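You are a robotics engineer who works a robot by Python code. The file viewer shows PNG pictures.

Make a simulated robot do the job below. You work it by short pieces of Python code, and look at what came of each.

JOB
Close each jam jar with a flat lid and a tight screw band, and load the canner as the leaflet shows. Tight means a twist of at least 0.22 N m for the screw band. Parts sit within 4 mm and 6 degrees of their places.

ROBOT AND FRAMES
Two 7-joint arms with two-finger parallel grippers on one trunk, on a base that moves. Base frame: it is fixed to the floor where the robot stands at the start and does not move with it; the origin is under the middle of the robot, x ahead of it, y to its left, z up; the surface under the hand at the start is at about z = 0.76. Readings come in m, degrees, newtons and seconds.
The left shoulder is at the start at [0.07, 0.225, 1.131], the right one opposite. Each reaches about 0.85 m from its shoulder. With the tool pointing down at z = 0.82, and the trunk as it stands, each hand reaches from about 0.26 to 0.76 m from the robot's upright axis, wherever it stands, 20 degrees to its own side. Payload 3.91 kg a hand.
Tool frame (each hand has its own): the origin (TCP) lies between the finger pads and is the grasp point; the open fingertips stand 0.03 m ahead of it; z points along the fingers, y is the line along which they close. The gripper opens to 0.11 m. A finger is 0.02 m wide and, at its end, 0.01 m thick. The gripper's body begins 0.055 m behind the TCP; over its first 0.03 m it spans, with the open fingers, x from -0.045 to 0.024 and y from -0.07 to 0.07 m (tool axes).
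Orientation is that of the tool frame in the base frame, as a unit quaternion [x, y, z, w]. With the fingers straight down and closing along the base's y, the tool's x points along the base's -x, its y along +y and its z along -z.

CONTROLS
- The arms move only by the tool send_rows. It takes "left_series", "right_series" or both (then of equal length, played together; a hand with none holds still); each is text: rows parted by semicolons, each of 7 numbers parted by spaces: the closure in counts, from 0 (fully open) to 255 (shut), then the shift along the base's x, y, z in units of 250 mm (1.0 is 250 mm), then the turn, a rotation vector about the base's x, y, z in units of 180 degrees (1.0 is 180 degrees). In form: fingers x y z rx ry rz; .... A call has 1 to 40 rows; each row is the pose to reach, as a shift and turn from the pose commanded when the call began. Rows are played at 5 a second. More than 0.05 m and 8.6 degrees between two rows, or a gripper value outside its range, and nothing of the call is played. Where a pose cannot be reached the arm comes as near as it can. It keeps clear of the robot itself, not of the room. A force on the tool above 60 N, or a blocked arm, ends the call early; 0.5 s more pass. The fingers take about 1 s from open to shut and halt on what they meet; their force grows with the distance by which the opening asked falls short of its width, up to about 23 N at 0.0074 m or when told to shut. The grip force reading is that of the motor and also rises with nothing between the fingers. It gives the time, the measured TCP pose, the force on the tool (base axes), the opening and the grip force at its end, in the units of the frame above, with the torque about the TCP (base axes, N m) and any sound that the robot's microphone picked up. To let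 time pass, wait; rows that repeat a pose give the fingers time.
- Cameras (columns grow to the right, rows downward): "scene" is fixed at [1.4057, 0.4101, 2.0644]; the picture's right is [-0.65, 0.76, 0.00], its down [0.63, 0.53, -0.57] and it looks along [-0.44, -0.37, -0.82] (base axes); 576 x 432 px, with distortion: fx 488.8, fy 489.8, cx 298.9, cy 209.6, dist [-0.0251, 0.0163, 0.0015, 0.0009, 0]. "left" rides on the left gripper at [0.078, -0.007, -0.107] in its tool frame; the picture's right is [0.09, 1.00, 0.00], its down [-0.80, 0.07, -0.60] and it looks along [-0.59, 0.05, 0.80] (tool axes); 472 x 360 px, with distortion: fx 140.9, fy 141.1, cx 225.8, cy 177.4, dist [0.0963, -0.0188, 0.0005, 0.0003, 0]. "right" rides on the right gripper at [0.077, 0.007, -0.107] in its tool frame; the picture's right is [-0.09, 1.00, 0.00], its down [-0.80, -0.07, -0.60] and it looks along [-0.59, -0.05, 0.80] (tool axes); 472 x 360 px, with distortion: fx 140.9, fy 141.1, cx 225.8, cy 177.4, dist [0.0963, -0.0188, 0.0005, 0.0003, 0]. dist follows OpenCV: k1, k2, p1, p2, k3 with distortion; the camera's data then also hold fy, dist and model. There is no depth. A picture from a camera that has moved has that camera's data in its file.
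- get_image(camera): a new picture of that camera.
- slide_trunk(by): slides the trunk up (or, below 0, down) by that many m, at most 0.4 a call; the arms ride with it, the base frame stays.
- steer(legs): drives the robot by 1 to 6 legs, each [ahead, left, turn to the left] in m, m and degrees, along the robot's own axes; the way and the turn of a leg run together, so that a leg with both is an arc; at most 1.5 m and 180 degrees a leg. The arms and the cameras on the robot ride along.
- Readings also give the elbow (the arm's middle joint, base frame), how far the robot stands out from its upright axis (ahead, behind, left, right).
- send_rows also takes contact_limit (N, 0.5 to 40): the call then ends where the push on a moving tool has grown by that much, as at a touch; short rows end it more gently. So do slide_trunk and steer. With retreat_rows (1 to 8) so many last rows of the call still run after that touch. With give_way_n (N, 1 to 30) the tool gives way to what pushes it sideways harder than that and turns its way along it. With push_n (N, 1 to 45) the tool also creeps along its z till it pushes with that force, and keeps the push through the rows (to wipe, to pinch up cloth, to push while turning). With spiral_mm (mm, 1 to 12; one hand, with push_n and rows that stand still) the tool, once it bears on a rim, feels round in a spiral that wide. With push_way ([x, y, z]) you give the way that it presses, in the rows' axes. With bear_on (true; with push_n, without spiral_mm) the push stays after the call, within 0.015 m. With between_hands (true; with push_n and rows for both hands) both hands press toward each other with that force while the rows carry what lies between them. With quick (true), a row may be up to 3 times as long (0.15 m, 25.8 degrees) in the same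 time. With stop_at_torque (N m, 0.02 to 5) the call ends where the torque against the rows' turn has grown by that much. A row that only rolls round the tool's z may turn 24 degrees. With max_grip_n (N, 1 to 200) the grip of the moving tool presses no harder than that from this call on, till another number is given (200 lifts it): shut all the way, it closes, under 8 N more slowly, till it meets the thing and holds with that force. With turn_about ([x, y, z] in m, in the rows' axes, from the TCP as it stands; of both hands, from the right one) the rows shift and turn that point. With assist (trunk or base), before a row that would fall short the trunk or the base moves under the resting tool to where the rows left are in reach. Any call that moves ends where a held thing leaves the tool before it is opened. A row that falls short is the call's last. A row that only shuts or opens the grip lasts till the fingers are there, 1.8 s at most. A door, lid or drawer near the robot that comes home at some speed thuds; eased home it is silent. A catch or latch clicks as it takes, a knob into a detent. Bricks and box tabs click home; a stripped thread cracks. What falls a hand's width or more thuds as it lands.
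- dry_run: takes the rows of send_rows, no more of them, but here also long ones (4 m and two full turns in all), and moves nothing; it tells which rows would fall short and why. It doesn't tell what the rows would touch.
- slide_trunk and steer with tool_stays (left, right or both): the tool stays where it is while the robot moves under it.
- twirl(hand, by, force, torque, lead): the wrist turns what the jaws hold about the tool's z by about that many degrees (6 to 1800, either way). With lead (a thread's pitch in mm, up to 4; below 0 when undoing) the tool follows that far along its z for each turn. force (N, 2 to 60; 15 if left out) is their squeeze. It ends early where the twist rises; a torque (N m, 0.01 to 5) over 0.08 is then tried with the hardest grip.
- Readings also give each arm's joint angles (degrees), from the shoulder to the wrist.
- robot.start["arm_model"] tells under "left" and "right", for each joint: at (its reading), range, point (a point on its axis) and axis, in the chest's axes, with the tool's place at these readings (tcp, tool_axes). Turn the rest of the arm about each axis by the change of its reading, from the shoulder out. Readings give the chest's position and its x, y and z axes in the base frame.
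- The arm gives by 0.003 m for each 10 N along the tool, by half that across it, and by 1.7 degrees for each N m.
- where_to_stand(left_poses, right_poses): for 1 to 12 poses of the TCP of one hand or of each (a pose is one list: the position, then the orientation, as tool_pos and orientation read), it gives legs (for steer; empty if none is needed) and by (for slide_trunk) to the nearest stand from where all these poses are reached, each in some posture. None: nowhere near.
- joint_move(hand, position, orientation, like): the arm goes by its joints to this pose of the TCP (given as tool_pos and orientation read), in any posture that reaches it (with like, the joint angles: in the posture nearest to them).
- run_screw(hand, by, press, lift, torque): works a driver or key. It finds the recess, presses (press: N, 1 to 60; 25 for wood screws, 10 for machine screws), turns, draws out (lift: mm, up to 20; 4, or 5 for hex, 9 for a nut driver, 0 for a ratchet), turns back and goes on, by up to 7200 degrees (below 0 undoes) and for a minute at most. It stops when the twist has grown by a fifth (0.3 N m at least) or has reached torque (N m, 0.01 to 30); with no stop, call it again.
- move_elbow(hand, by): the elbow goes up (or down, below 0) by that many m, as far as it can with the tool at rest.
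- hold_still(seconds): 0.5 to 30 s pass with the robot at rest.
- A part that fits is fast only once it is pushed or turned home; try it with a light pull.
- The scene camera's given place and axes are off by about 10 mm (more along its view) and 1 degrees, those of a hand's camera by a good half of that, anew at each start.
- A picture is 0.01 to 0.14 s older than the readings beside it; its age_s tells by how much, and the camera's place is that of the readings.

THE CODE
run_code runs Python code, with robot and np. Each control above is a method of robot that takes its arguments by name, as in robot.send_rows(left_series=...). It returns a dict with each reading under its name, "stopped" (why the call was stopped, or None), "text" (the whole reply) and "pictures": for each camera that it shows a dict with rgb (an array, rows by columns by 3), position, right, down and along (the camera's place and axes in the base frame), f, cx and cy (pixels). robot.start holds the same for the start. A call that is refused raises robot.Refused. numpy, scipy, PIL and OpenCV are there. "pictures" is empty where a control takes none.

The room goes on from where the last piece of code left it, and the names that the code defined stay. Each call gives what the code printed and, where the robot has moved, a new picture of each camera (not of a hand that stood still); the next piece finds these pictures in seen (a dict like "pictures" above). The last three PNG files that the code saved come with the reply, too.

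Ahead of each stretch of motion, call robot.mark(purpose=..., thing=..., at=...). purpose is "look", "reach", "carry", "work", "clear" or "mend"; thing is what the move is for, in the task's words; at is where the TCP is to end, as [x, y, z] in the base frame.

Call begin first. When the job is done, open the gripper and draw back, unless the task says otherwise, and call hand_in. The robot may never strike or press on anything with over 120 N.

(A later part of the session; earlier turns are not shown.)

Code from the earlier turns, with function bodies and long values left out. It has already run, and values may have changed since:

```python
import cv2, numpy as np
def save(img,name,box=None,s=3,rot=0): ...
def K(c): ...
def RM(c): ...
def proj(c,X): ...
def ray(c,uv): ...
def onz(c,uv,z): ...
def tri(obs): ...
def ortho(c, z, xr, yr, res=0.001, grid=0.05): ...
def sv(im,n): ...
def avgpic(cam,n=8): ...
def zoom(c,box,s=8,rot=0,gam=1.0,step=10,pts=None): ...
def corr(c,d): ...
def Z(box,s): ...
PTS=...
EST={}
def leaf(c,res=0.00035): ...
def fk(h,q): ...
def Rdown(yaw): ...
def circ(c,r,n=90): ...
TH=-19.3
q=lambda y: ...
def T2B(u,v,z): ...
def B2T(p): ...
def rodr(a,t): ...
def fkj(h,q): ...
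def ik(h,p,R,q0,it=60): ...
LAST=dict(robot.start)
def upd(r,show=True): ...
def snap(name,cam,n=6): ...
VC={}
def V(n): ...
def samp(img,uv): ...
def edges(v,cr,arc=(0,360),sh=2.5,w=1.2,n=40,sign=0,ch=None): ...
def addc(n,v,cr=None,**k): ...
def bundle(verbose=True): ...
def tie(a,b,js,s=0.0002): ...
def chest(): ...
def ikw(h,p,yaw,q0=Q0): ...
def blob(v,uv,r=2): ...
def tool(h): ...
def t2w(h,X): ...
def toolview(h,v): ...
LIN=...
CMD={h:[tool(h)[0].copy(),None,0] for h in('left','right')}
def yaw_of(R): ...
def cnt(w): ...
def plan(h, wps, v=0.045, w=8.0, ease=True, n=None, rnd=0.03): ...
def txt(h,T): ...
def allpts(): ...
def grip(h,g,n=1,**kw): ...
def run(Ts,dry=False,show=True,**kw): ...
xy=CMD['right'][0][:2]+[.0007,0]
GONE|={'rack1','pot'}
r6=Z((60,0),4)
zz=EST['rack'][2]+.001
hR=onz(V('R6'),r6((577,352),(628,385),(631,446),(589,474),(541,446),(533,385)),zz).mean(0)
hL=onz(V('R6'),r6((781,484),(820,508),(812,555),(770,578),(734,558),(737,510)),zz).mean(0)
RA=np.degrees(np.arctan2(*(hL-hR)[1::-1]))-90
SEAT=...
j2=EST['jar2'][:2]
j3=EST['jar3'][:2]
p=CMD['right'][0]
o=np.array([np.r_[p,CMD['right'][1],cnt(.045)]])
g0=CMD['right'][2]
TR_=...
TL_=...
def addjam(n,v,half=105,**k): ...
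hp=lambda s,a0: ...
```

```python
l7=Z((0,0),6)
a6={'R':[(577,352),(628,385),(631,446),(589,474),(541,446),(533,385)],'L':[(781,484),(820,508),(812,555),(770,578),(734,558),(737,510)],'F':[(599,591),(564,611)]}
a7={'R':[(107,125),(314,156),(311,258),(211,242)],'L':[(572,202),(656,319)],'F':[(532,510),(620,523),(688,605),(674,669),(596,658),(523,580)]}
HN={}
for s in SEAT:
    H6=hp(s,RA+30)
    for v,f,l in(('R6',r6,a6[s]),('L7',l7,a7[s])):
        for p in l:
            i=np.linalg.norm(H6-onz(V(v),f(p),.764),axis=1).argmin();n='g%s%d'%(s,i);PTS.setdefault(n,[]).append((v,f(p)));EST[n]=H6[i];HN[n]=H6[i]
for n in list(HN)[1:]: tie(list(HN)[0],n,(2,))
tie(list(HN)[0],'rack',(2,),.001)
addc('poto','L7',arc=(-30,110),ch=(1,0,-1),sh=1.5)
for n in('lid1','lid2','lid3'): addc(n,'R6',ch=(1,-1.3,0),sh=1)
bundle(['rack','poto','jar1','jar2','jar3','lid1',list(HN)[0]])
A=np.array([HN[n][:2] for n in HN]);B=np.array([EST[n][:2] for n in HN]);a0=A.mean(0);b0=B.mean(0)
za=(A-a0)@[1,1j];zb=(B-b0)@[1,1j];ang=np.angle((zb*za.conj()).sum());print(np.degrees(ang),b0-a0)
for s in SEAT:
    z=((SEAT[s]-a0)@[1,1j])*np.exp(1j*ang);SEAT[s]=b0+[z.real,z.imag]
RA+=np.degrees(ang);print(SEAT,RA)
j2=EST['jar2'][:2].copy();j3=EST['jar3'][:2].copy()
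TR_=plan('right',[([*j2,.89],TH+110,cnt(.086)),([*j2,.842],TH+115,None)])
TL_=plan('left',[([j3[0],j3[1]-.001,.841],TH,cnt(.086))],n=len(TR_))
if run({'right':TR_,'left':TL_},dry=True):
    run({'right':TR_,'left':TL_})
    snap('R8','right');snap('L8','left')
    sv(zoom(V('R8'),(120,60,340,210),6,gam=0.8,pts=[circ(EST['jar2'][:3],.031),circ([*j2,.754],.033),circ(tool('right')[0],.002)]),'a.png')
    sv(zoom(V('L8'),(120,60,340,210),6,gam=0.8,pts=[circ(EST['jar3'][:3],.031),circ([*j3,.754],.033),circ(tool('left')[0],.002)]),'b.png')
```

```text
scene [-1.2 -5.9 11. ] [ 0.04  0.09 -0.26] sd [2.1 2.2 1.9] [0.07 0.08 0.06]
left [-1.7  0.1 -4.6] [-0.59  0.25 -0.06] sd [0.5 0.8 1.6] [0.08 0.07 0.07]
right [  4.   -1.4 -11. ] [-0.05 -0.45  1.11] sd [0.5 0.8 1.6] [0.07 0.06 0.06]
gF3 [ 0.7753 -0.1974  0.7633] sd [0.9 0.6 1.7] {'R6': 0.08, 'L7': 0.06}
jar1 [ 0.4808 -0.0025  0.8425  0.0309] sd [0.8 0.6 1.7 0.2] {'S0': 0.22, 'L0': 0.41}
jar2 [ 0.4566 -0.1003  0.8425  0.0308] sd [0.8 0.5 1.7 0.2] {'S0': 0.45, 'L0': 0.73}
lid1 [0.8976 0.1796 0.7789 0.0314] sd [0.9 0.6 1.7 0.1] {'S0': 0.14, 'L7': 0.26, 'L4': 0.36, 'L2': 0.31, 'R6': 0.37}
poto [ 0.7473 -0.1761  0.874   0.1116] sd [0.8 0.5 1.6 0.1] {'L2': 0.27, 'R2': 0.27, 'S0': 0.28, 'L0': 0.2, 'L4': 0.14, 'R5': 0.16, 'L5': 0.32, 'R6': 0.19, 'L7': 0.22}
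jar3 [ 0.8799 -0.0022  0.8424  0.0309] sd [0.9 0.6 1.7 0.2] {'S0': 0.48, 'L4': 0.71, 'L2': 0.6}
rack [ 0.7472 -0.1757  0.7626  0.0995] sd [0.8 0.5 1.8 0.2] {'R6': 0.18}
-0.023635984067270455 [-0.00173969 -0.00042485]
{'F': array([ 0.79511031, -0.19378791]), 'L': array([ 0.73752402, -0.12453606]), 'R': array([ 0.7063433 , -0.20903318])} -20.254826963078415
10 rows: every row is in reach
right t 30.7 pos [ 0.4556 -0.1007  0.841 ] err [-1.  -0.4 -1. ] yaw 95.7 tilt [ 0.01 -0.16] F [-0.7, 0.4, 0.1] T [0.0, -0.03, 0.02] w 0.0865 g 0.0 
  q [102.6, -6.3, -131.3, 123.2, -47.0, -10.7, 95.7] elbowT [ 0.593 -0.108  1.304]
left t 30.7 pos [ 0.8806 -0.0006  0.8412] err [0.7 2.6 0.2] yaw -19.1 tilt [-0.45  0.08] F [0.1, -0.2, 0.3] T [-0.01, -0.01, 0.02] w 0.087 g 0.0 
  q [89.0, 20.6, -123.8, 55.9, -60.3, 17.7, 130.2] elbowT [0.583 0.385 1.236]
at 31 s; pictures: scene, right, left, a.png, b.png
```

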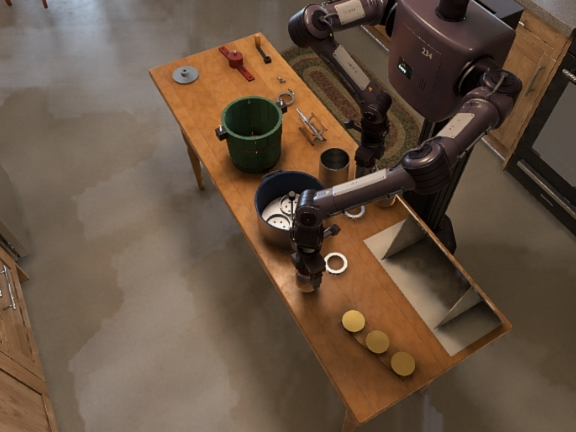

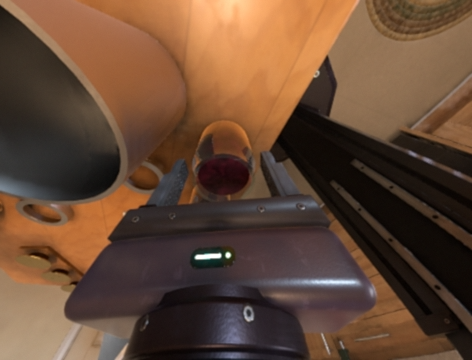

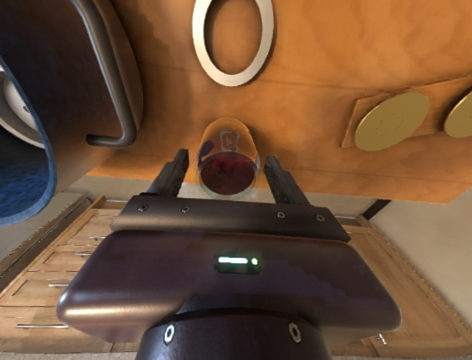

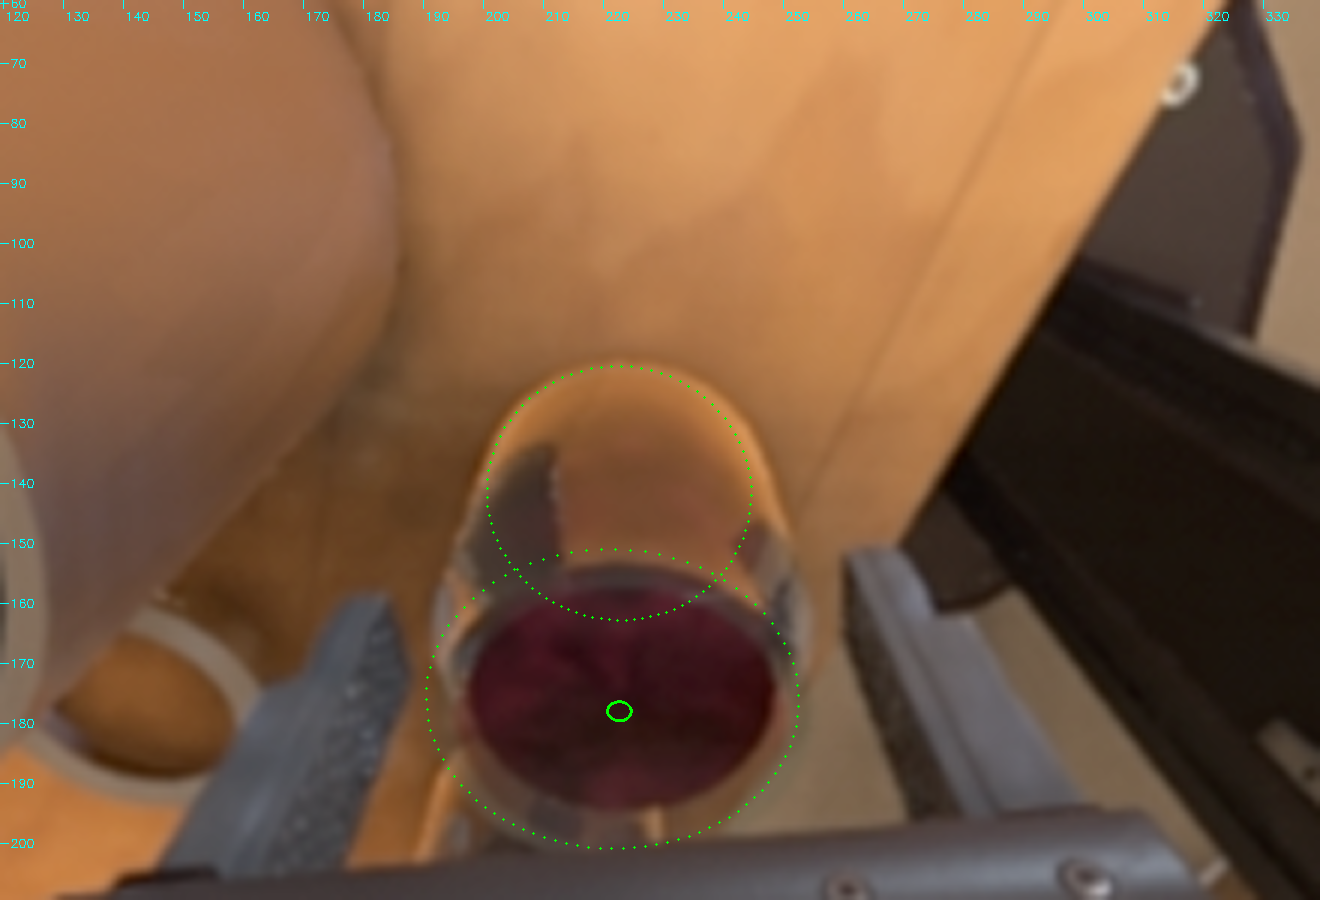

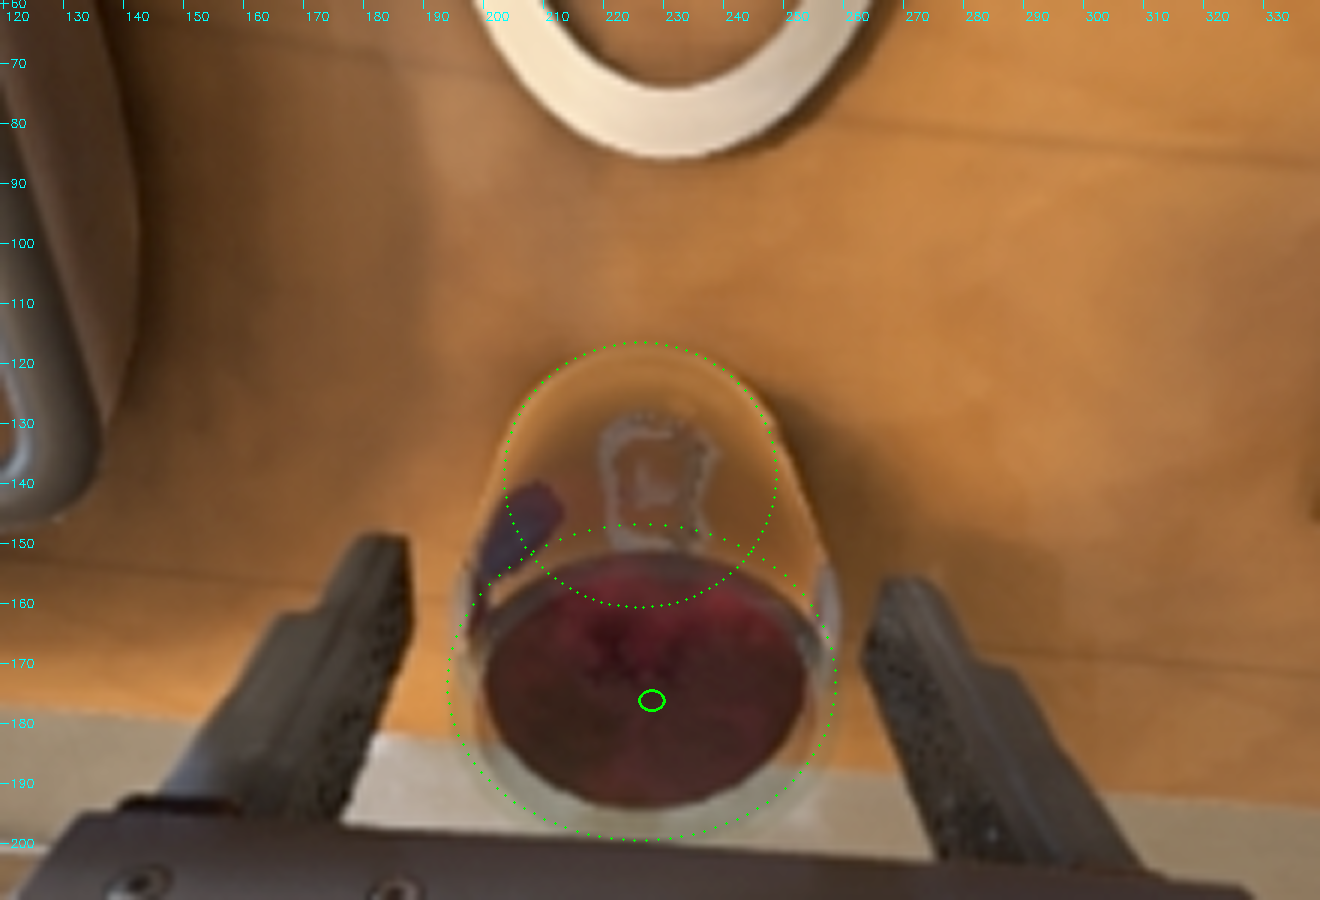

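```python
def still(h,g,n=1): return np.array([np.r_[CMD[h][0],CMD[h][1],g]]*n)
run({'left':still('left',255),'right':still('right',255)})
sF=SEAT['F']+[0,-.0015];p=CMD['left'][0]
TL_=plan('left',[([p[0],p[1],.99],None,None),([*sF,.99],None,None),([*sF,.876],None,None)],v=.035,rnd=.035)
if run({'left':TL_},dry=True):
    robot.mark(purpose='carry',thing='jam jar',at=[*SEAT['F'],0.849])
    run({'left':TL_});GONE|={'jar3','jam3'}
    snap('L9','left');snap('S9','scene')
    jb=t2w('left',[0,0,.087])
    sv(zoom(V('L9'),(100,20,360,210),5,gam=0.7,pts=[circ([*SEAT[s],.776],.0375) for s in SEAT]+[circ(jb,.0335,30),circ(EST['poto'][:3],.1115)]),'a.png')
```

```text
left t 32.0 pos [ 0.8805 -0.0006  0.8412] err [0.6 2.6 0.2] yaw -19.2 tilt [-0.23  0.04] F [-0.5, -0.6, 0.0] T [0.01, -0.02, 0.02] w 0.0686 g 23.6 
  q [89.1, 20.5, -123.7, 55.7, -60.4, 17.6, 130.1] elbowT [0.583 0.385 1.236]
right t 32.0 pos [ 0.4556 -0.1004  0.841 ] err [-1.  -0.1 -1. ] yaw 95.8 tilt [-0.24 -0.09] F [-1.5, 1.3, 2.2] T [0.04, -0.03, 0.0] w 0.0686 g 22.8 
  q [102.6, -6.3, -131.3, 123.0, -47.0, -10.4, 95.6] elbowT [ 0.593 -0.108  1.304]
  >> None ['left_mean force: [-0.1, -0.32, -0.08]', 'right_mean force: [-0.54, 0.33, 0.9]']
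15 rows: every row is in reach
left t 35.5 pos [ 0.7959 -0.1943  0.8767] err [0.8 1.  0.7] yaw -19.1 tilt [-0.25 -0.07] F [0.5, 0.1, -3.7] T [0.03, 0.02, 0.02] w 0.0686 g 22.5 
  q [89.0, -4.8, -118.7, 46.2, -67.6, 18.6, 144.9] elbowT [0.596 0.252 1.234]
at 35 s; pictures: scene, right, left, a.png
```

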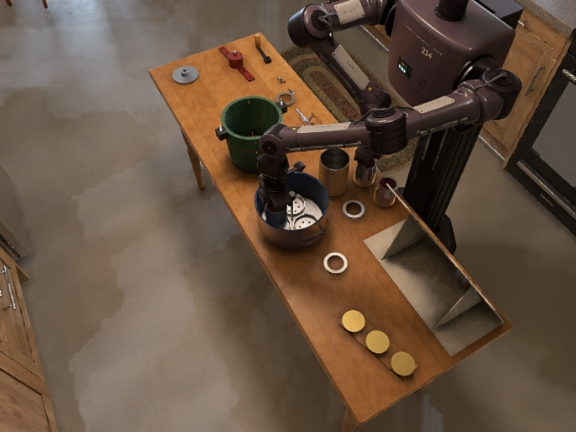

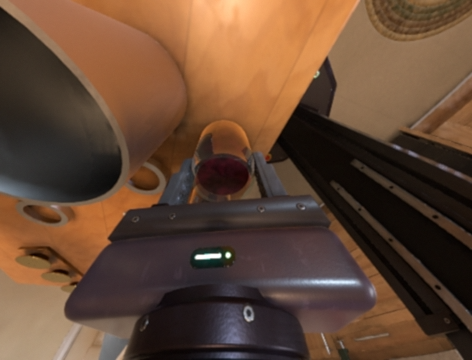

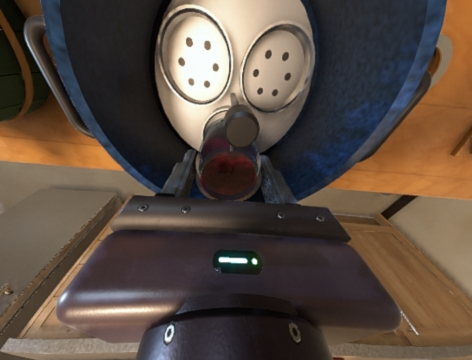

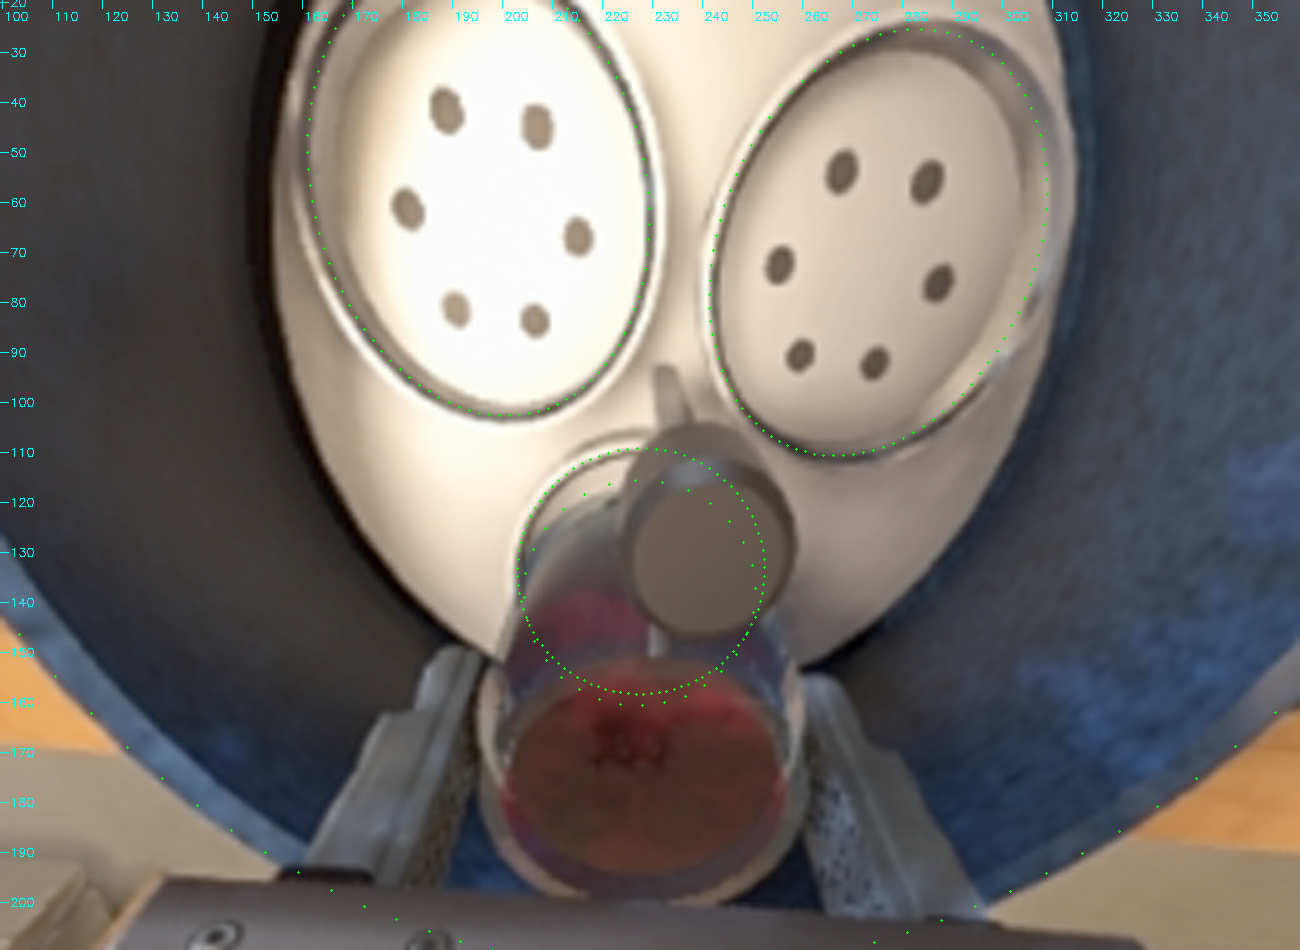

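```python
l9=Z((100,20),5)
def addholes(v,f,l):
    for p in l:
        X=onz(V(v),f(p),.7635)
        s=min(SEAT,key=lambda s:np.linalg.norm(SEAT[s]-X[0,:2]));H6=hp(s,RA+30)
        i=np.linalg.norm(H6-X,axis=1).argmin();n='g%s%d'%(s,i)
        if n not in PTS: PTS[n]=[];EST[n]=H6[i];tie('gF3',n,(2,))
        PTS[n].append((v,f(p)))
def refit_seats():
    global RA
    ns=[n for n in PTS if n[0]=='g' and len(n)==3]
    A=np.array([hp(n[1],RA+30)[int(n[2]),:2] for n in ns]);B=np.array([EST[n][:2] for n in ns]);a0=A.mean(0);b0=B.mean(0)
    ang=np.angle((((B-b0)@[1,1j])*((A-a0)@[1,1j]).conj()).sum())
    for s in SEAT:
        z=((SEAT[s]-a0)@[1,1j])*np.exp(1j*ang);SEAT[s]=b0+[z.real,z.imag]
    RA+=np.degrees(ang);print(SEAT,RA)
addholes('L9',l9,[(447,110),(538,127),(578,237),(535,321),(456,310),(408,209),(842,171),(927,181),(938,283),(874,363),(800,356),(780,265)])
addc('poto','L9',arc=(30,75),ch=(1,0,-1),sh=1.5)
addc('band2','L8',ch=(0,0,-1));addc('band2i','L8',ch=(0,0,1));addc('lid1','L8',ch=(1,-1.3,0),sh=1.5)
bundle(['rack','poto','gF3','lid1','band2']);refit_seats()
xy=CMD['left'][0][:2]+(SEAT['F']-t2w('left',[0,0,.087])[:2])-(VC['L9'][:3]@RM(V('L9')))[:2];print(xy-CMD['left'][0][:2])
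r=run({'left':plan('left',[([*xy,.868],None,None),([*xy,.843],None,None)],v=.004,ease=False,rnd=.002)},contact_limit=5)
```

```text
scene [-0.7 -5.7 11.7] [ 0.06  0.08 -0.25] sd [2.1 2.2 1.8] [0.07 0.07 0.06]
left [-1.9 -0.2 -4.5] [-0.63  0.23 -0.07] sd [0.5 0.8 1.6] [0.07 0.06 0.07]
right [  4.2  -1.3 -11.2] [-0.06 -0.47  1.11] sd [0.5 0.8 1.6] [0.07 0.06 0.06]
gF3 [ 0.7754 -0.1974  0.7635] sd [0.8 0.6 1.7] {'R6': 0.08, 'L7': 0.05}
band2 [0.7816 0.0267 0.7702 0.0352] sd [0.8 0.5 1.6 0.1] {'S0': 0.16, 'L2': 0.27, 'R2': 0.49, 'L4': 0.12, 'R5': 0.22, 'L5': 0.14, 'L7': 0.14, 'L8': 0.13}
lid1 [0.8975 0.1794 0.7792 0.0314] sd [0.9 0.6 1.6 0.1] {'S0': 0.14, 'L7': 0.26, 'L4': 0.36, 'L2': 0.31, 'R6': 0.37, 'L8': 0.29}
poto [ 0.7473 -0.176   0.8745  0.1116] sd [0.8 0.5 1.6 0.1] {'L2': 0.26, 'R2': 0.26, 'S0': 0.28, 'L0': 0.2, 'L4': 0.15, 'R5': 0.17, 'L5': 0.31, 'R6': 0.2, 'L7': 0.2, 'L9': 0.22}
rack [ 0.7472 -0.1756  0.763   0.0995] sd [0.8 0.5 1.7 0.2] {'R6': 0.18}
{'F': array([ 0.79519963, -0.19377177]), 'L': array([ 0.73760279, -0.12452868]), 'R': array([ 0.70643494, -0.20903055])} -20.2461011455357
[-0.00041199  0.00082295]
left t 38.0 pos [ 0.7946 -0.1929  0.8493] err [-0.1  1.6  6.3] yaw -19.2 tilt [-0.13 -0.09] F [-0.6, 0.9, -3.1] T [0.0, -0.02, -0.02] w 0.0686 g 23.1 
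  q [85.4, -6.4, -119.9, 42.2, -65.8, 17.9, 143.7] elbowT [0.595 0.242 1.217]
  >> stopped in row 9 (left hand): the force on the tool changed by as much as was asked; the commanded pose now lies on the row's line, as far along as the tool got ["stopped in row 9 (left hand): the force on the tool changed by as much as was asked; the commanded pose now lies on the row's line, as far along as the tool got"]
at 38 s; pictures: scene, left
```

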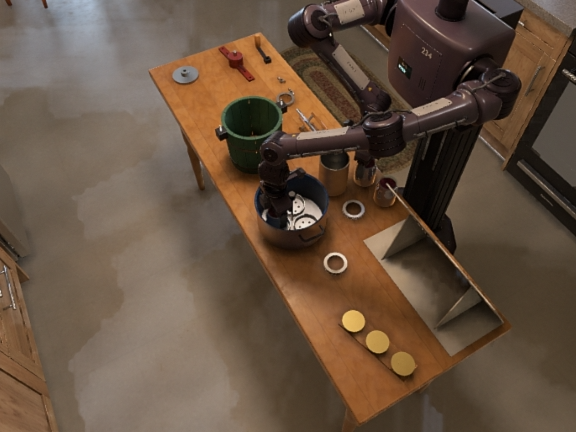

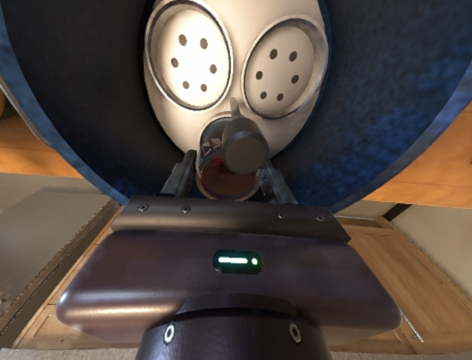

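```python
JAR={'F':t2w('left',[0,0,.04])[:2]}
def release(h,w,dz=0):
    T=still(h,cnt(w));T[0,2]+=dz;return T
def plan_from(h,T0,wps,**k):
    sv_=CMD[h];CMD[h]=[T0[-1,:3].copy(),T0[-1,3],T0[-1,4]]
    T=plan(h,wps,**k);CMD[h]=sv_;return np.vstack([T0,T])
robot.mark(purpose='clear',thing='jam jar',at=list(CMD['left'][0]))
T=release('left',.083,-.001);T0=T.copy();T0[0,4]=255
run({'left':np.vstack([T0,T])});snap('L10','left')
p=CMD['left'][0];l1=EST['lid1'][:2].copy()
TL_=plan('left',[([p[0],p[1],.955],None,None),([l1[0]-.01,l1[1]-.03,.94],TH-35,cnt(.08)),([*l1,.86],TH-40,None)])
p=CMD['right'][0];sR=SEAT['R']+[.0003,-.0007]
TR_=plan('right',[([p[0],p[1],1.0],None,None),([*sR,1.0],TH+60,None),([*sR,.876],None,None)],v=.035,rnd=.03)
if run({'left':TL_,'right':TR_},dry=True):
    robot.mark(purpose='carry',thing='jam jar',at=[*SEAT['R'],0.849])
    run({'left':TL_,'right':TR_});GONE|={'jar2','jam2'}
    snap('L11','left');snap('R11','right');snap('S11','scene')
    jb=t2w('right',[0,0,.087])
    sv(zoom(V('R11'),(100,20,360,210),5,gam=0.7,pts=[circ([*SEAT[s],.778],.0375) for s in SEAT]+[circ(jb,.0335,30),circ(EST['poto'][:3],.1115),circ([*JAR['F'],.849],.03)]),'a.png')
    sv(zoom(V('L11'),(100,20,360,210),5,gam=0.8,pts=allpts()),'b.png')
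```

```text
left t 39.4 pos [ 0.7949 -0.1932  0.8475] err [ 0.3 -0.3 -0.8] yaw -19.2 tilt [-0.25 -0.07] F [-0.1, 0.3, -0.3] T [-0.03, -0.02, 0.0] w 0.0823 g 0.1 
  q [85.4, -6.1, -119.8, 42.6, -65.8, 17.7, 143.6] elbowT [0.592 0.244 1.219]
18 rows: every row is in reach
left t 44.1 pos [0.8986 0.1795 0.8584] err [ 1.1  0.1 -1.6] yaw -59.0 tilt [-0.27 -0.24] F [0.0, 0.1, 0.2] T [0.05, -0.02, 0.0] w 0.0793 g 0.1 
  q [92.6, 44.7, -123.3, 64.0, -61.7, 14.8, 72.7] elbowT [0.524 0.491 1.253]
right t 44.1 pos [ 0.707  -0.2096  0.8754] err [ 0.3  0.1 -0.6] yaw 41.0 tilt [-0.25  0.03] F [0.0, 0.8, -4.3] T [0.01, -0.02, 0.03] w 0.0686 g 23.8 
  q [99.9, 6.6, -127.1, 80.8, -55.7, 15.1, 105.5] elbowT [ 0.595 -0.175  1.29 ]
at 44 s; pictures: scene, right, left, a.png, b.png
```

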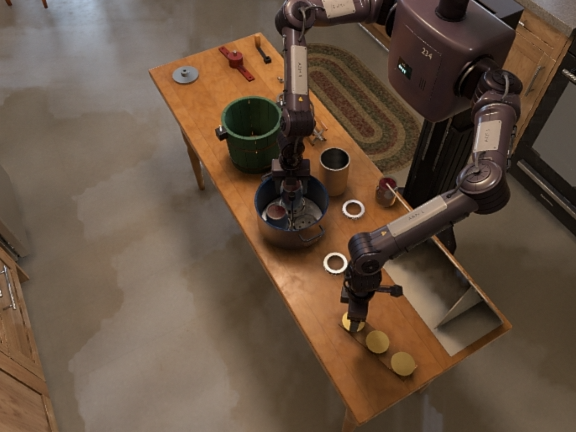

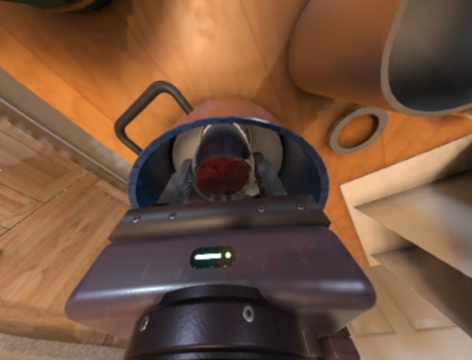

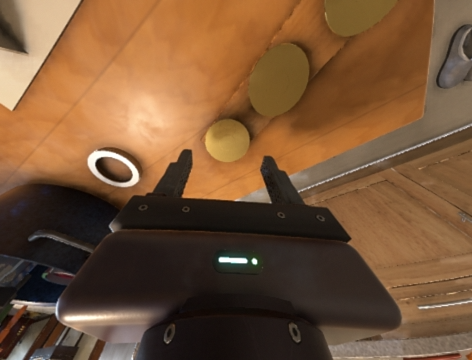

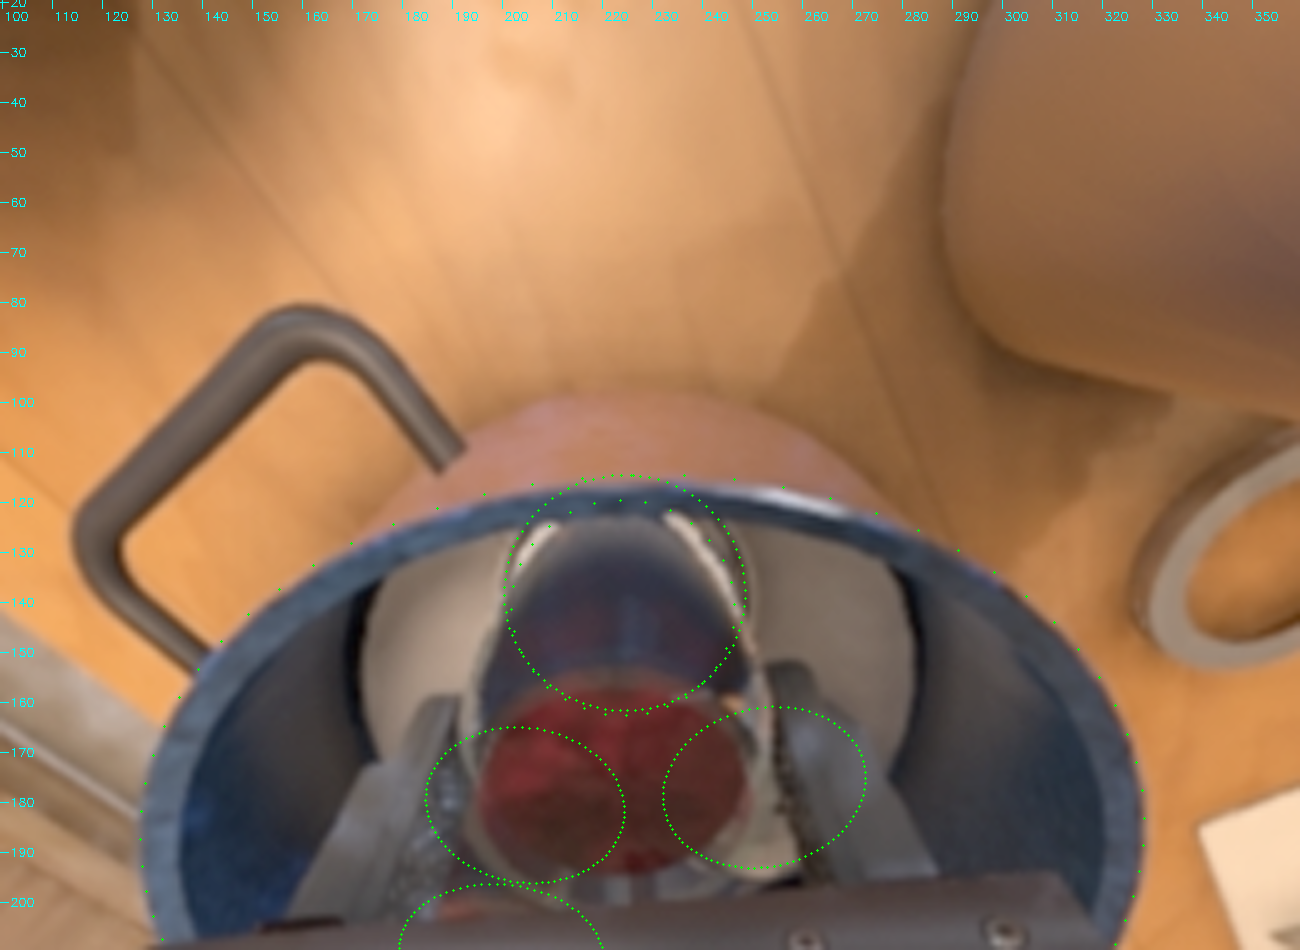

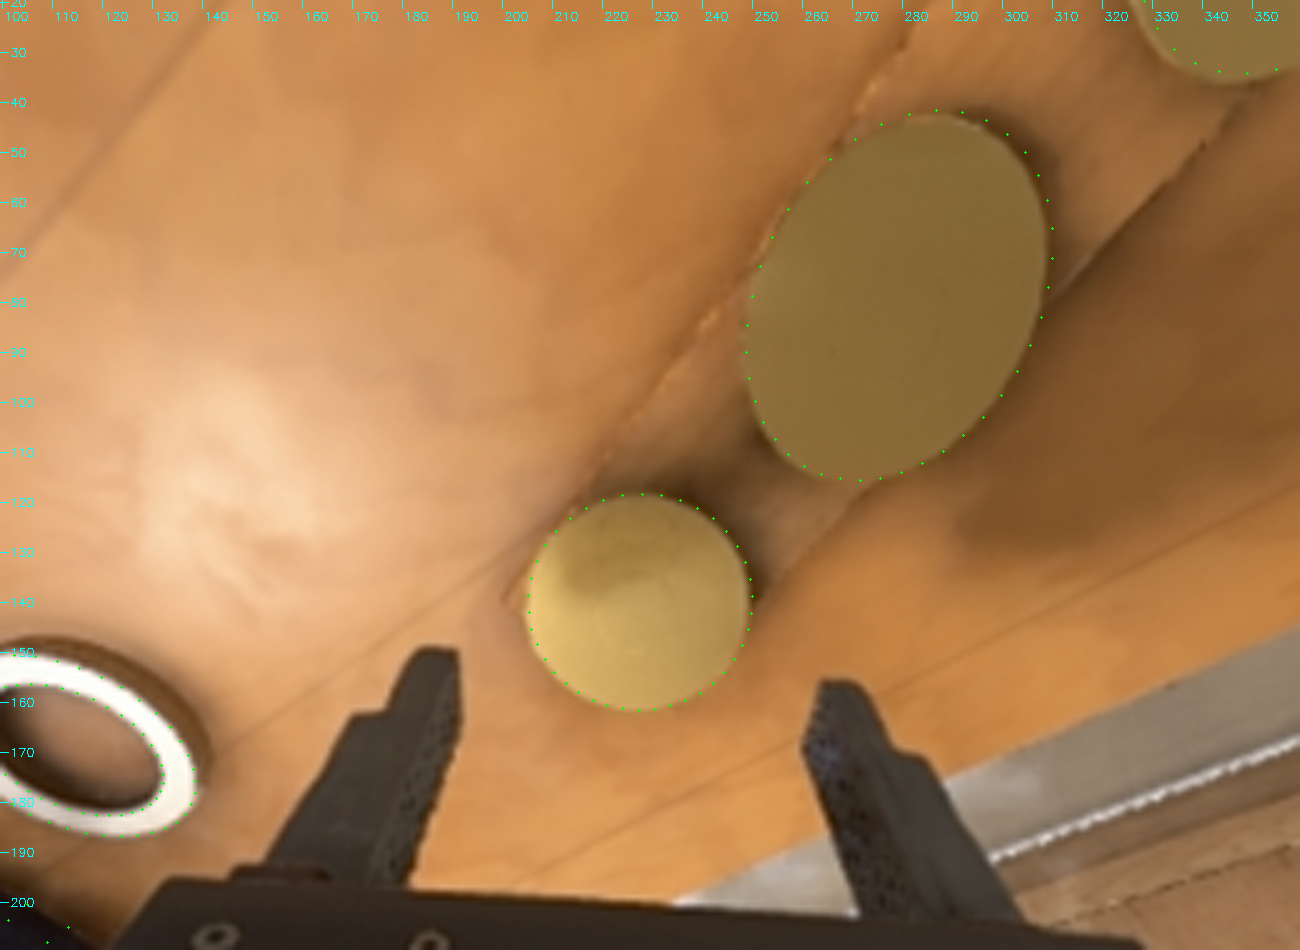

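```python
addc('poto','R11',arc=(125,320),ch=(1,0,-1),sh=1.5,w=1.5)
addc('band1','R11',arc=(-60,60),ch=(0,0,-1));addc('band1i','R11',arc=(170,330),ch=(0,0,1))
PTS['lb'].append(('R11',l9((1197,829))))
addc('band2','L11',ch=(0,0,-1));addc('band2i','L11',ch=(0,0,1))
for n in('lid1','lid2','lid3'): addc(n,'L11',ch=(1,-1.4,0),sh=2)
bundle(['rack','poto','gF3','lid1','lid2','lid3','band2','band1','jar1']);refit_seats()
d=(SEAT['R']-t2w('right',[0,0,.087])[:2])-(VC['R11'][:3]@RM(V('R11')))[:2];print(d)
xy=CMD['right'][0][:2]+d
r=run({'right':plan('right',[([*xy,.868],None,None),([*xy,.843],None,None)],v=.004,ease=False,rnd=.002)},contact_limit=5)
```

```text
scene [-0.2 -6.1 12. ] [ 0.07  0.07 -0.25] sd [2.  2.2 1.8] [0.07 0.07 0.06]
left [-1.7 -0.2 -5.6] [-0.64  0.21 -0.11] sd [0.5 0.8 1.3] [0.07 0.06 0.06]
right [  4.4  -1.3 -12. ] [-0.06 -0.49  1.09] sd [0.5 0.8 1.3] [0.06 0.05 0.05]
gF3 [ 0.7749 -0.1974  0.7646] sd [0.6 0.6 1.4] {'R6': 0.06, 'L7': 0.04}
band1 [ 0.5865 -0.0503  0.771   0.0353] sd [0.6 0.4 1.4 0.1] {'S0': 0.16, 'L0': 0.19, 'L1': 0.26, 'L2': 0.23, 'R5': 0.17, 'R6': 0.16, 'R7': 0.27, 'R11': 0.14}
jar1 [ 0.4804 -0.0027  0.8436  0.0308] sd [0.6 0.5 1.5 0.2] {'S0': 0.21, 'L0': 0.41}
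band2 [0.781  0.0267 0.771  0.0352] sd [0.6 0.4 1.4 0.1] {'S0': 0.15, 'L2': 0.26, 'R2': 0.49, 'L4': 0.12, 'R5': 0.22, 'L5': 0.14, 'L7': 0.14, 'L8': 0.13, 'L11': 0.18}
lid1 [0.8969 0.1793 0.78   0.0314] sd [0.6 0.5 1.4 0.1] {'S0': 0.14, 'L7': 0.26, 'L4': 0.36, 'L2': 0.31, 'R6': 0.37, 'L8': 0.29, 'L11': 0.19}
lid2 [0.9021 0.2641 0.7801 0.0314] sd [0.6 0.5 1.4 0.1] {'S0': 0.14, 'L7': 0.28, 'L4': 0.25, 'L2': 0.17, 'R6': 0.41, 'L11': 0.24}
lid3 [0.9071 0.3489 0.7799 0.0315] sd [0.7 0.6 1.4 0.1] {'S0': 0.23, 'L7': 0.34, 'L4': 0.2, 'L2': 0.14, 'R6': 0.37, 'L11': 0.26}
poto [ 0.7468 -0.176   0.8753  0.1116] sd [0.5 0.4 1.4 0.1] {'L2': 0.26, 'R2': 0.26, 'S0': 0.28, 'L0': 0.2, 'L4': 0.15, 'R5': 0.17, 'L5': 0.31, 'R6': 0.21, 'L7': 0.21, 'L9': 0.22, 'R11': 0.19}
rack [ 0.7467 -0.1757  0.764   0.0994] sd [0.6 0.4 1.5 0.2] {'R6': 0.18}
{'F': array([ 0.7946486 , -0.19379141]), 'L': array([ 0.73704509, -0.12455389]), 'R': array([ 0.70588539, -0.20905876])} -20.24057113625822
[-0.00036611  0.00056879]
right t 46.5 pos [ 0.7054 -0.21    0.8487] err [-1.  -0.8  5.7] yaw 41.0 tilt [-0.25  0.03] F [0.4, 1.2, -4.3] T [0.02, 0.0, -0.02] w 0.0686 g 22.7 
  q [94.9, 6.6, -125.4, 77.6, -56.7, 11.8, 102.9] elbowT [ 0.598 -0.176  1.265]
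  >> stopped in row 9 (right hand): the force on the tool changed by as much as was asked; the commanded pose now lies on the row's line, as far along as the tool got ["stopped in row 9 (right hand): the force on the tool changed by as much as was asked; the commanded pose now lies on the row's line, as far along as the tool got"]
at 47 s; pictures: scene, right
```

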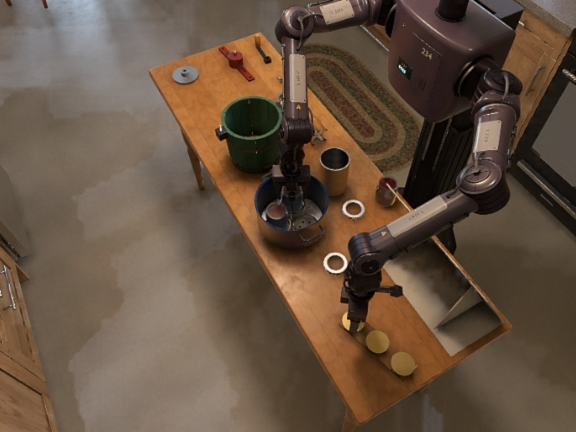

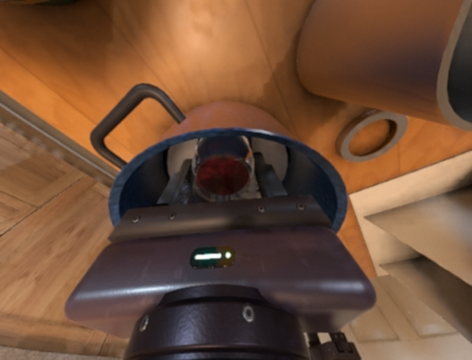

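```python
JAR['R']=t2w('right',[0,0,.04])[:2]
j1=EST['jar1'][:2].copy();p=CMD['right'][0]
T=release('right',.083,-.0007);T0=T.copy();T0[0,4]=255
W=[([p[0],p[1],.96],None,None),([j1[0]+.01,j1[1]-.005,.96],TH+120,cnt(.086)),([*j1,.905],None,None)]
TR_=plan_from('right',np.vstack([T0,T]),W)
ok=run({'right':plan_from('right',TR_,[([*j1,.841],None,None),([*j1,.99],None,None)],v=.1,ease=False)},dry=True)
if ok:
    robot.mark(purpose='reach',thing='jam jar',at=[*j1,0.841])
    run({'right':TR_});snap('R12','right');snap('S12','scene')
    sv(zoom(V('R12'),(100,20,360,210),5,gam=0.8,pts=allpts()),'a.png')
    sv(zoom(V('S12'),(245,160,340,250),10,gam=0.7,pts=[circ([*JAR[s],.85],.03,30) for s in JAR]),'b.png')
```

```text
17 rows: every row is in reach
right t 50.1 pos [ 0.4802 -0.002   0.9053] err [-0.2  0.7  0.3] yaw 100.5 tilt [-0.06 -0.25] F [-0.6, -0.6, 0.0] T [0.01, 0.02, -0.02] w 0.0855 g 0.0 
  q [104.7, -15.7, -113.4, 113.8, -59.7, 2.4, 97.6] elbowT [ 0.574 -0.057  1.315]
at 50 s; pictures: scene, right, a.png, b.png
```

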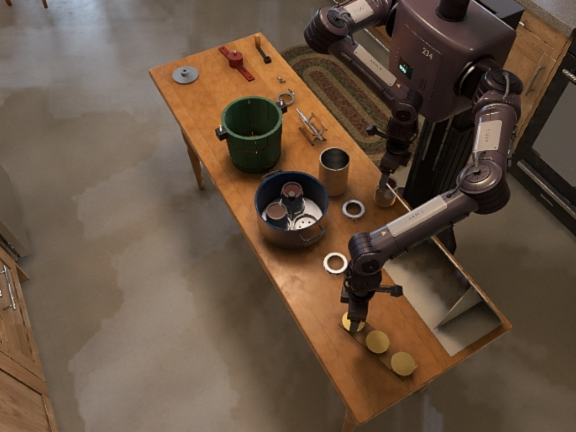

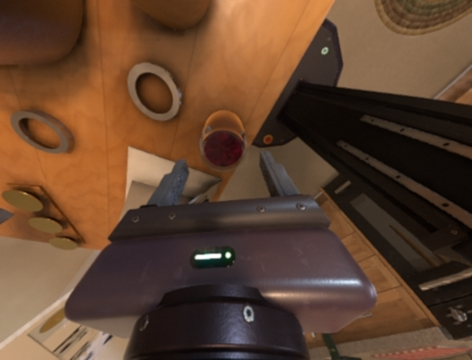

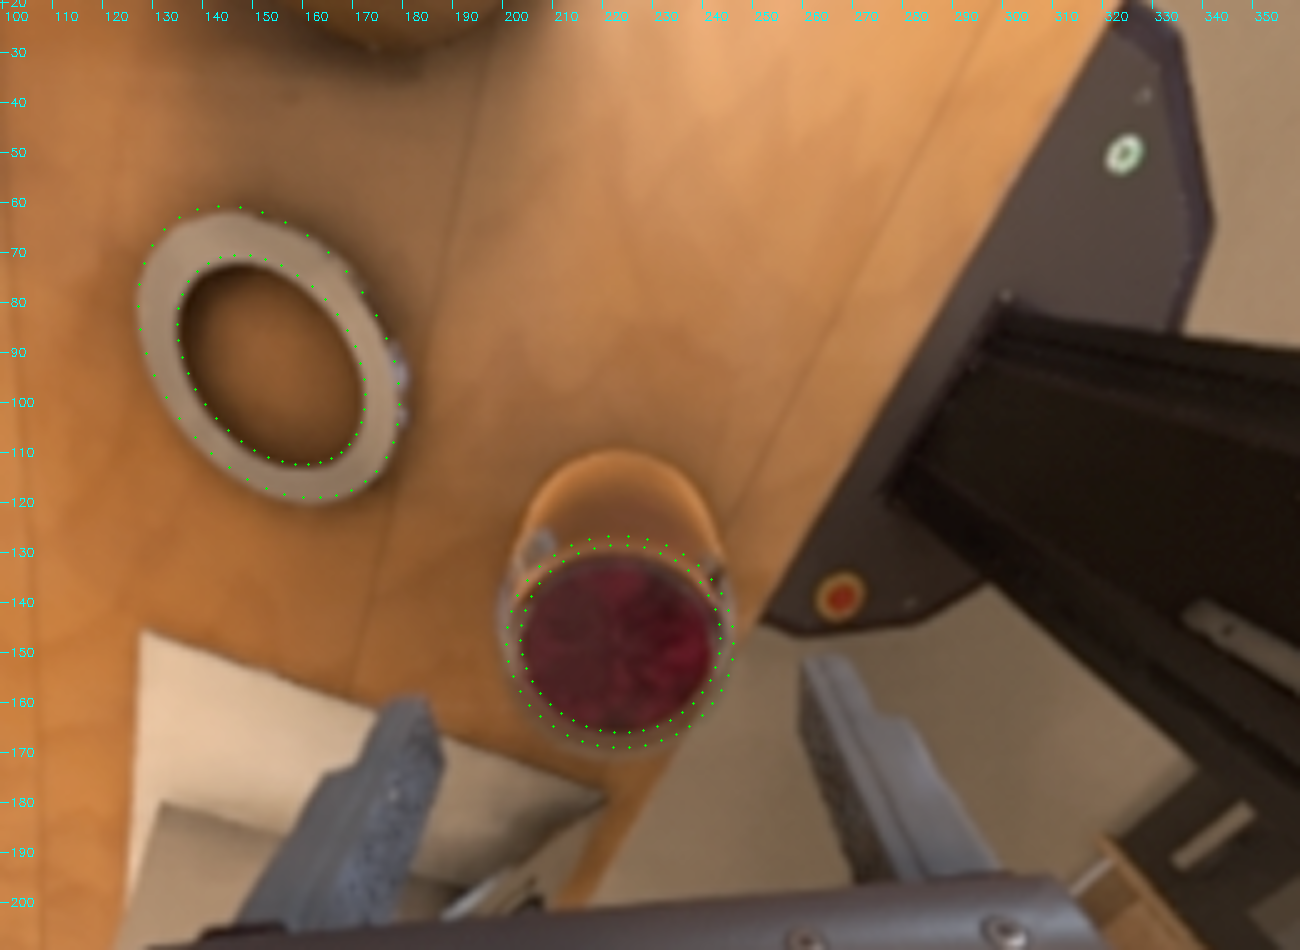

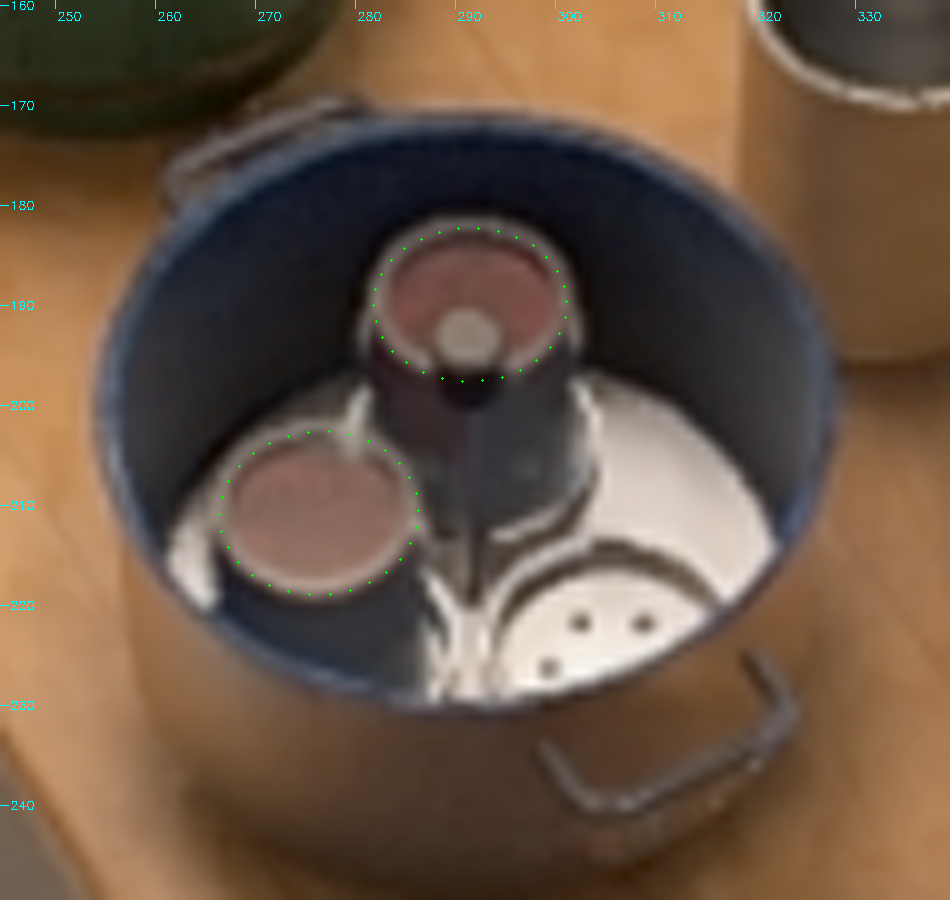

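```python
for b in('band1','band2'): addc(b,'R12',ch=(0,0,-1));addc(b+'i','R12',ch=(0,0,1))
PTS['lb'].append(('R12',l9((141,629))));addjam('jam1','R12',sh=1.5)
for n in('lid1','lid2','lid3'): addc(n,'R12',ch=(1,-1.4,0),sh=1.5)
bundle(['rack','poto','gF3','lid1','band2','band1','jar1','jar2']);refit_seats()
j1=EST['jar1'][:2].copy()
T=plan('right',[([*j1,.841],None,None)],v=.035)
run({'right':np.vstack([T,np.r_[T[-1,:4],255]])});snap('R13','right')
sL=SEAT['L'].copy();p=CMD['right'][0]
TR_=plan('right',[([p[0],p[1],.90],None,None),(T2B(.58,.145,.995),None,None),([*sL,.995],None,None),([*sL,.878],None,None)],v=.035,rnd=.035)
if abs(LAST['right_width']-.0686)<.002 and run({'right':TR_},dry=True):
    robot.mark(purpose='carry',thing='jam jar',at=[*SEAT['L'],0.849])
    run({'right':TR_});GONE|={'jar1','jam1'}
    snap('R14','right')
    jb=t2w('right',[0,0,.087])
    sv(zoom(V('R14'),(100,0,360,210),5,gam=0.7,pts=[circ([*SEAT[s],.778],.0375) for s in SEAT]+[circ(jb,.0335,30),circ(EST['poto'][:3],.1115)]+[circ([*JAR[s],.85],.03,30) for s in JAR]),'a.png')
```

```text
scene [-0.2 -5.4 11.9] [ 0.1   0.09 -0.22] sd [2.  2.1 1.7] [0.07 0.07 0.05]
left [-1.3 -0.1 -5.9] [-0.64  0.17 -0.07] sd [0.4 0.8 1.2] [0.06 0.05 0.06]
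right [  4.9  -1.4 -12.6] [-0.07 -0.51  1.14] sd [0.3 0.8 1.2] [0.06 0.05 0.05]
gF3 [ 0.7747 -0.1971  0.7648] sd [0.5 0.5 1.4] {'R6': 0.07, 'L7': 0.05}
band1 [ 0.5863 -0.0498  0.7715  0.0353] sd [0.4 0.3 1.3 0.1] {'S0': 0.18, 'L0': 0.19, 'L1': 0.26, 'L2': 0.23, 'R5': 0.16, 'R6': 0.16, 'R7': 0.28, 'R11': 0.14, 'R12': 0.42}
jar1 [ 0.4804 -0.0024  0.8437  0.0308] sd [0.5 0.4 1.5 0.2] {'S0': 0.22, 'L0': 0.43}
jar2 [ 0.4561 -0.0999  0.8437  0.0307] sd [0.4 0.4 1.5 0.2] {'S0': 0.45, 'L0': 0.71}
band2 [0.7811 0.0272 0.7716 0.0352] sd [0.4 0.4 1.3 0.1] {'S0': 0.16, 'L2': 0.29, 'R2': 0.48, 'L4': 0.12, 'R5': 0.23, 'L5': 0.14, 'L7': 0.16, 'L8': 0.15, 'L11': 0.18, 'R12': 0.88}
lid1 [0.897  0.1796 0.7804 0.0314] sd [0.5 0.5 1.4 0.1] {'S0': 0.14, 'L7': 0.27, 'L4': 0.36, 'L2': 0.32, 'R6': 0.37, 'L8': 0.29, 'L11': 0.19, 'R12': 0.32}
poto [ 0.7466 -0.1756  0.8756  0.1116] sd [0.4 0.3 1.3 0.1] {'L2': 0.25, 'R2': 0.23, 'S0': 0.27, 'L0': 0.2, 'L4': 0.16, 'R5': 0.17, 'L5': 0.31, 'R6': 0.21, 'L7': 0.2, 'L9': 0.22, 'R11': 0.19}
rack [ 0.7464 -0.1753  0.7643  0.0994] sd [0.5 0.4 1.5 0.2] {'R6': 0.18}
{'F': array([ 0.79442192, -0.19344299]), 'L': array([ 0.73688041, -0.12415392]), 'R': array([ 0.70564507, -0.20863087])} -20.291866783897014
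right t 52.4 pos [ 0.4811 -0.0029  0.8428] err [ 0.7 -0.5  1.8] yaw 100.5 tilt [-0.06 -0.25] F [-2.1, 0.0, 2.4] T [0.05, -0.04, 0.01] w 0.0683 g 22.8 
  q [90.4, -15.9, -119.1, 106.0, -61.9, -7.5, 90.5] elbowT [ 0.585 -0.058  1.243]
16 rows: every row is in reach
right t 56.1 pos [ 0.7362 -0.123   0.8796] err [-0.7  1.2  1.6] yaw 100.5 tilt [-0.06 -0.25] F [0.4, -0.4, -4.7] T [-0.02, 0.03, 0.01] w 0.0683 g 22.8 
  q [96.5, -8.5, -124.4, 66.5, -59.4, 19.1, 48.8] elbowT [ 0.591 -0.096  1.273]
at 56 s; pictures: scene, right, a.png
```

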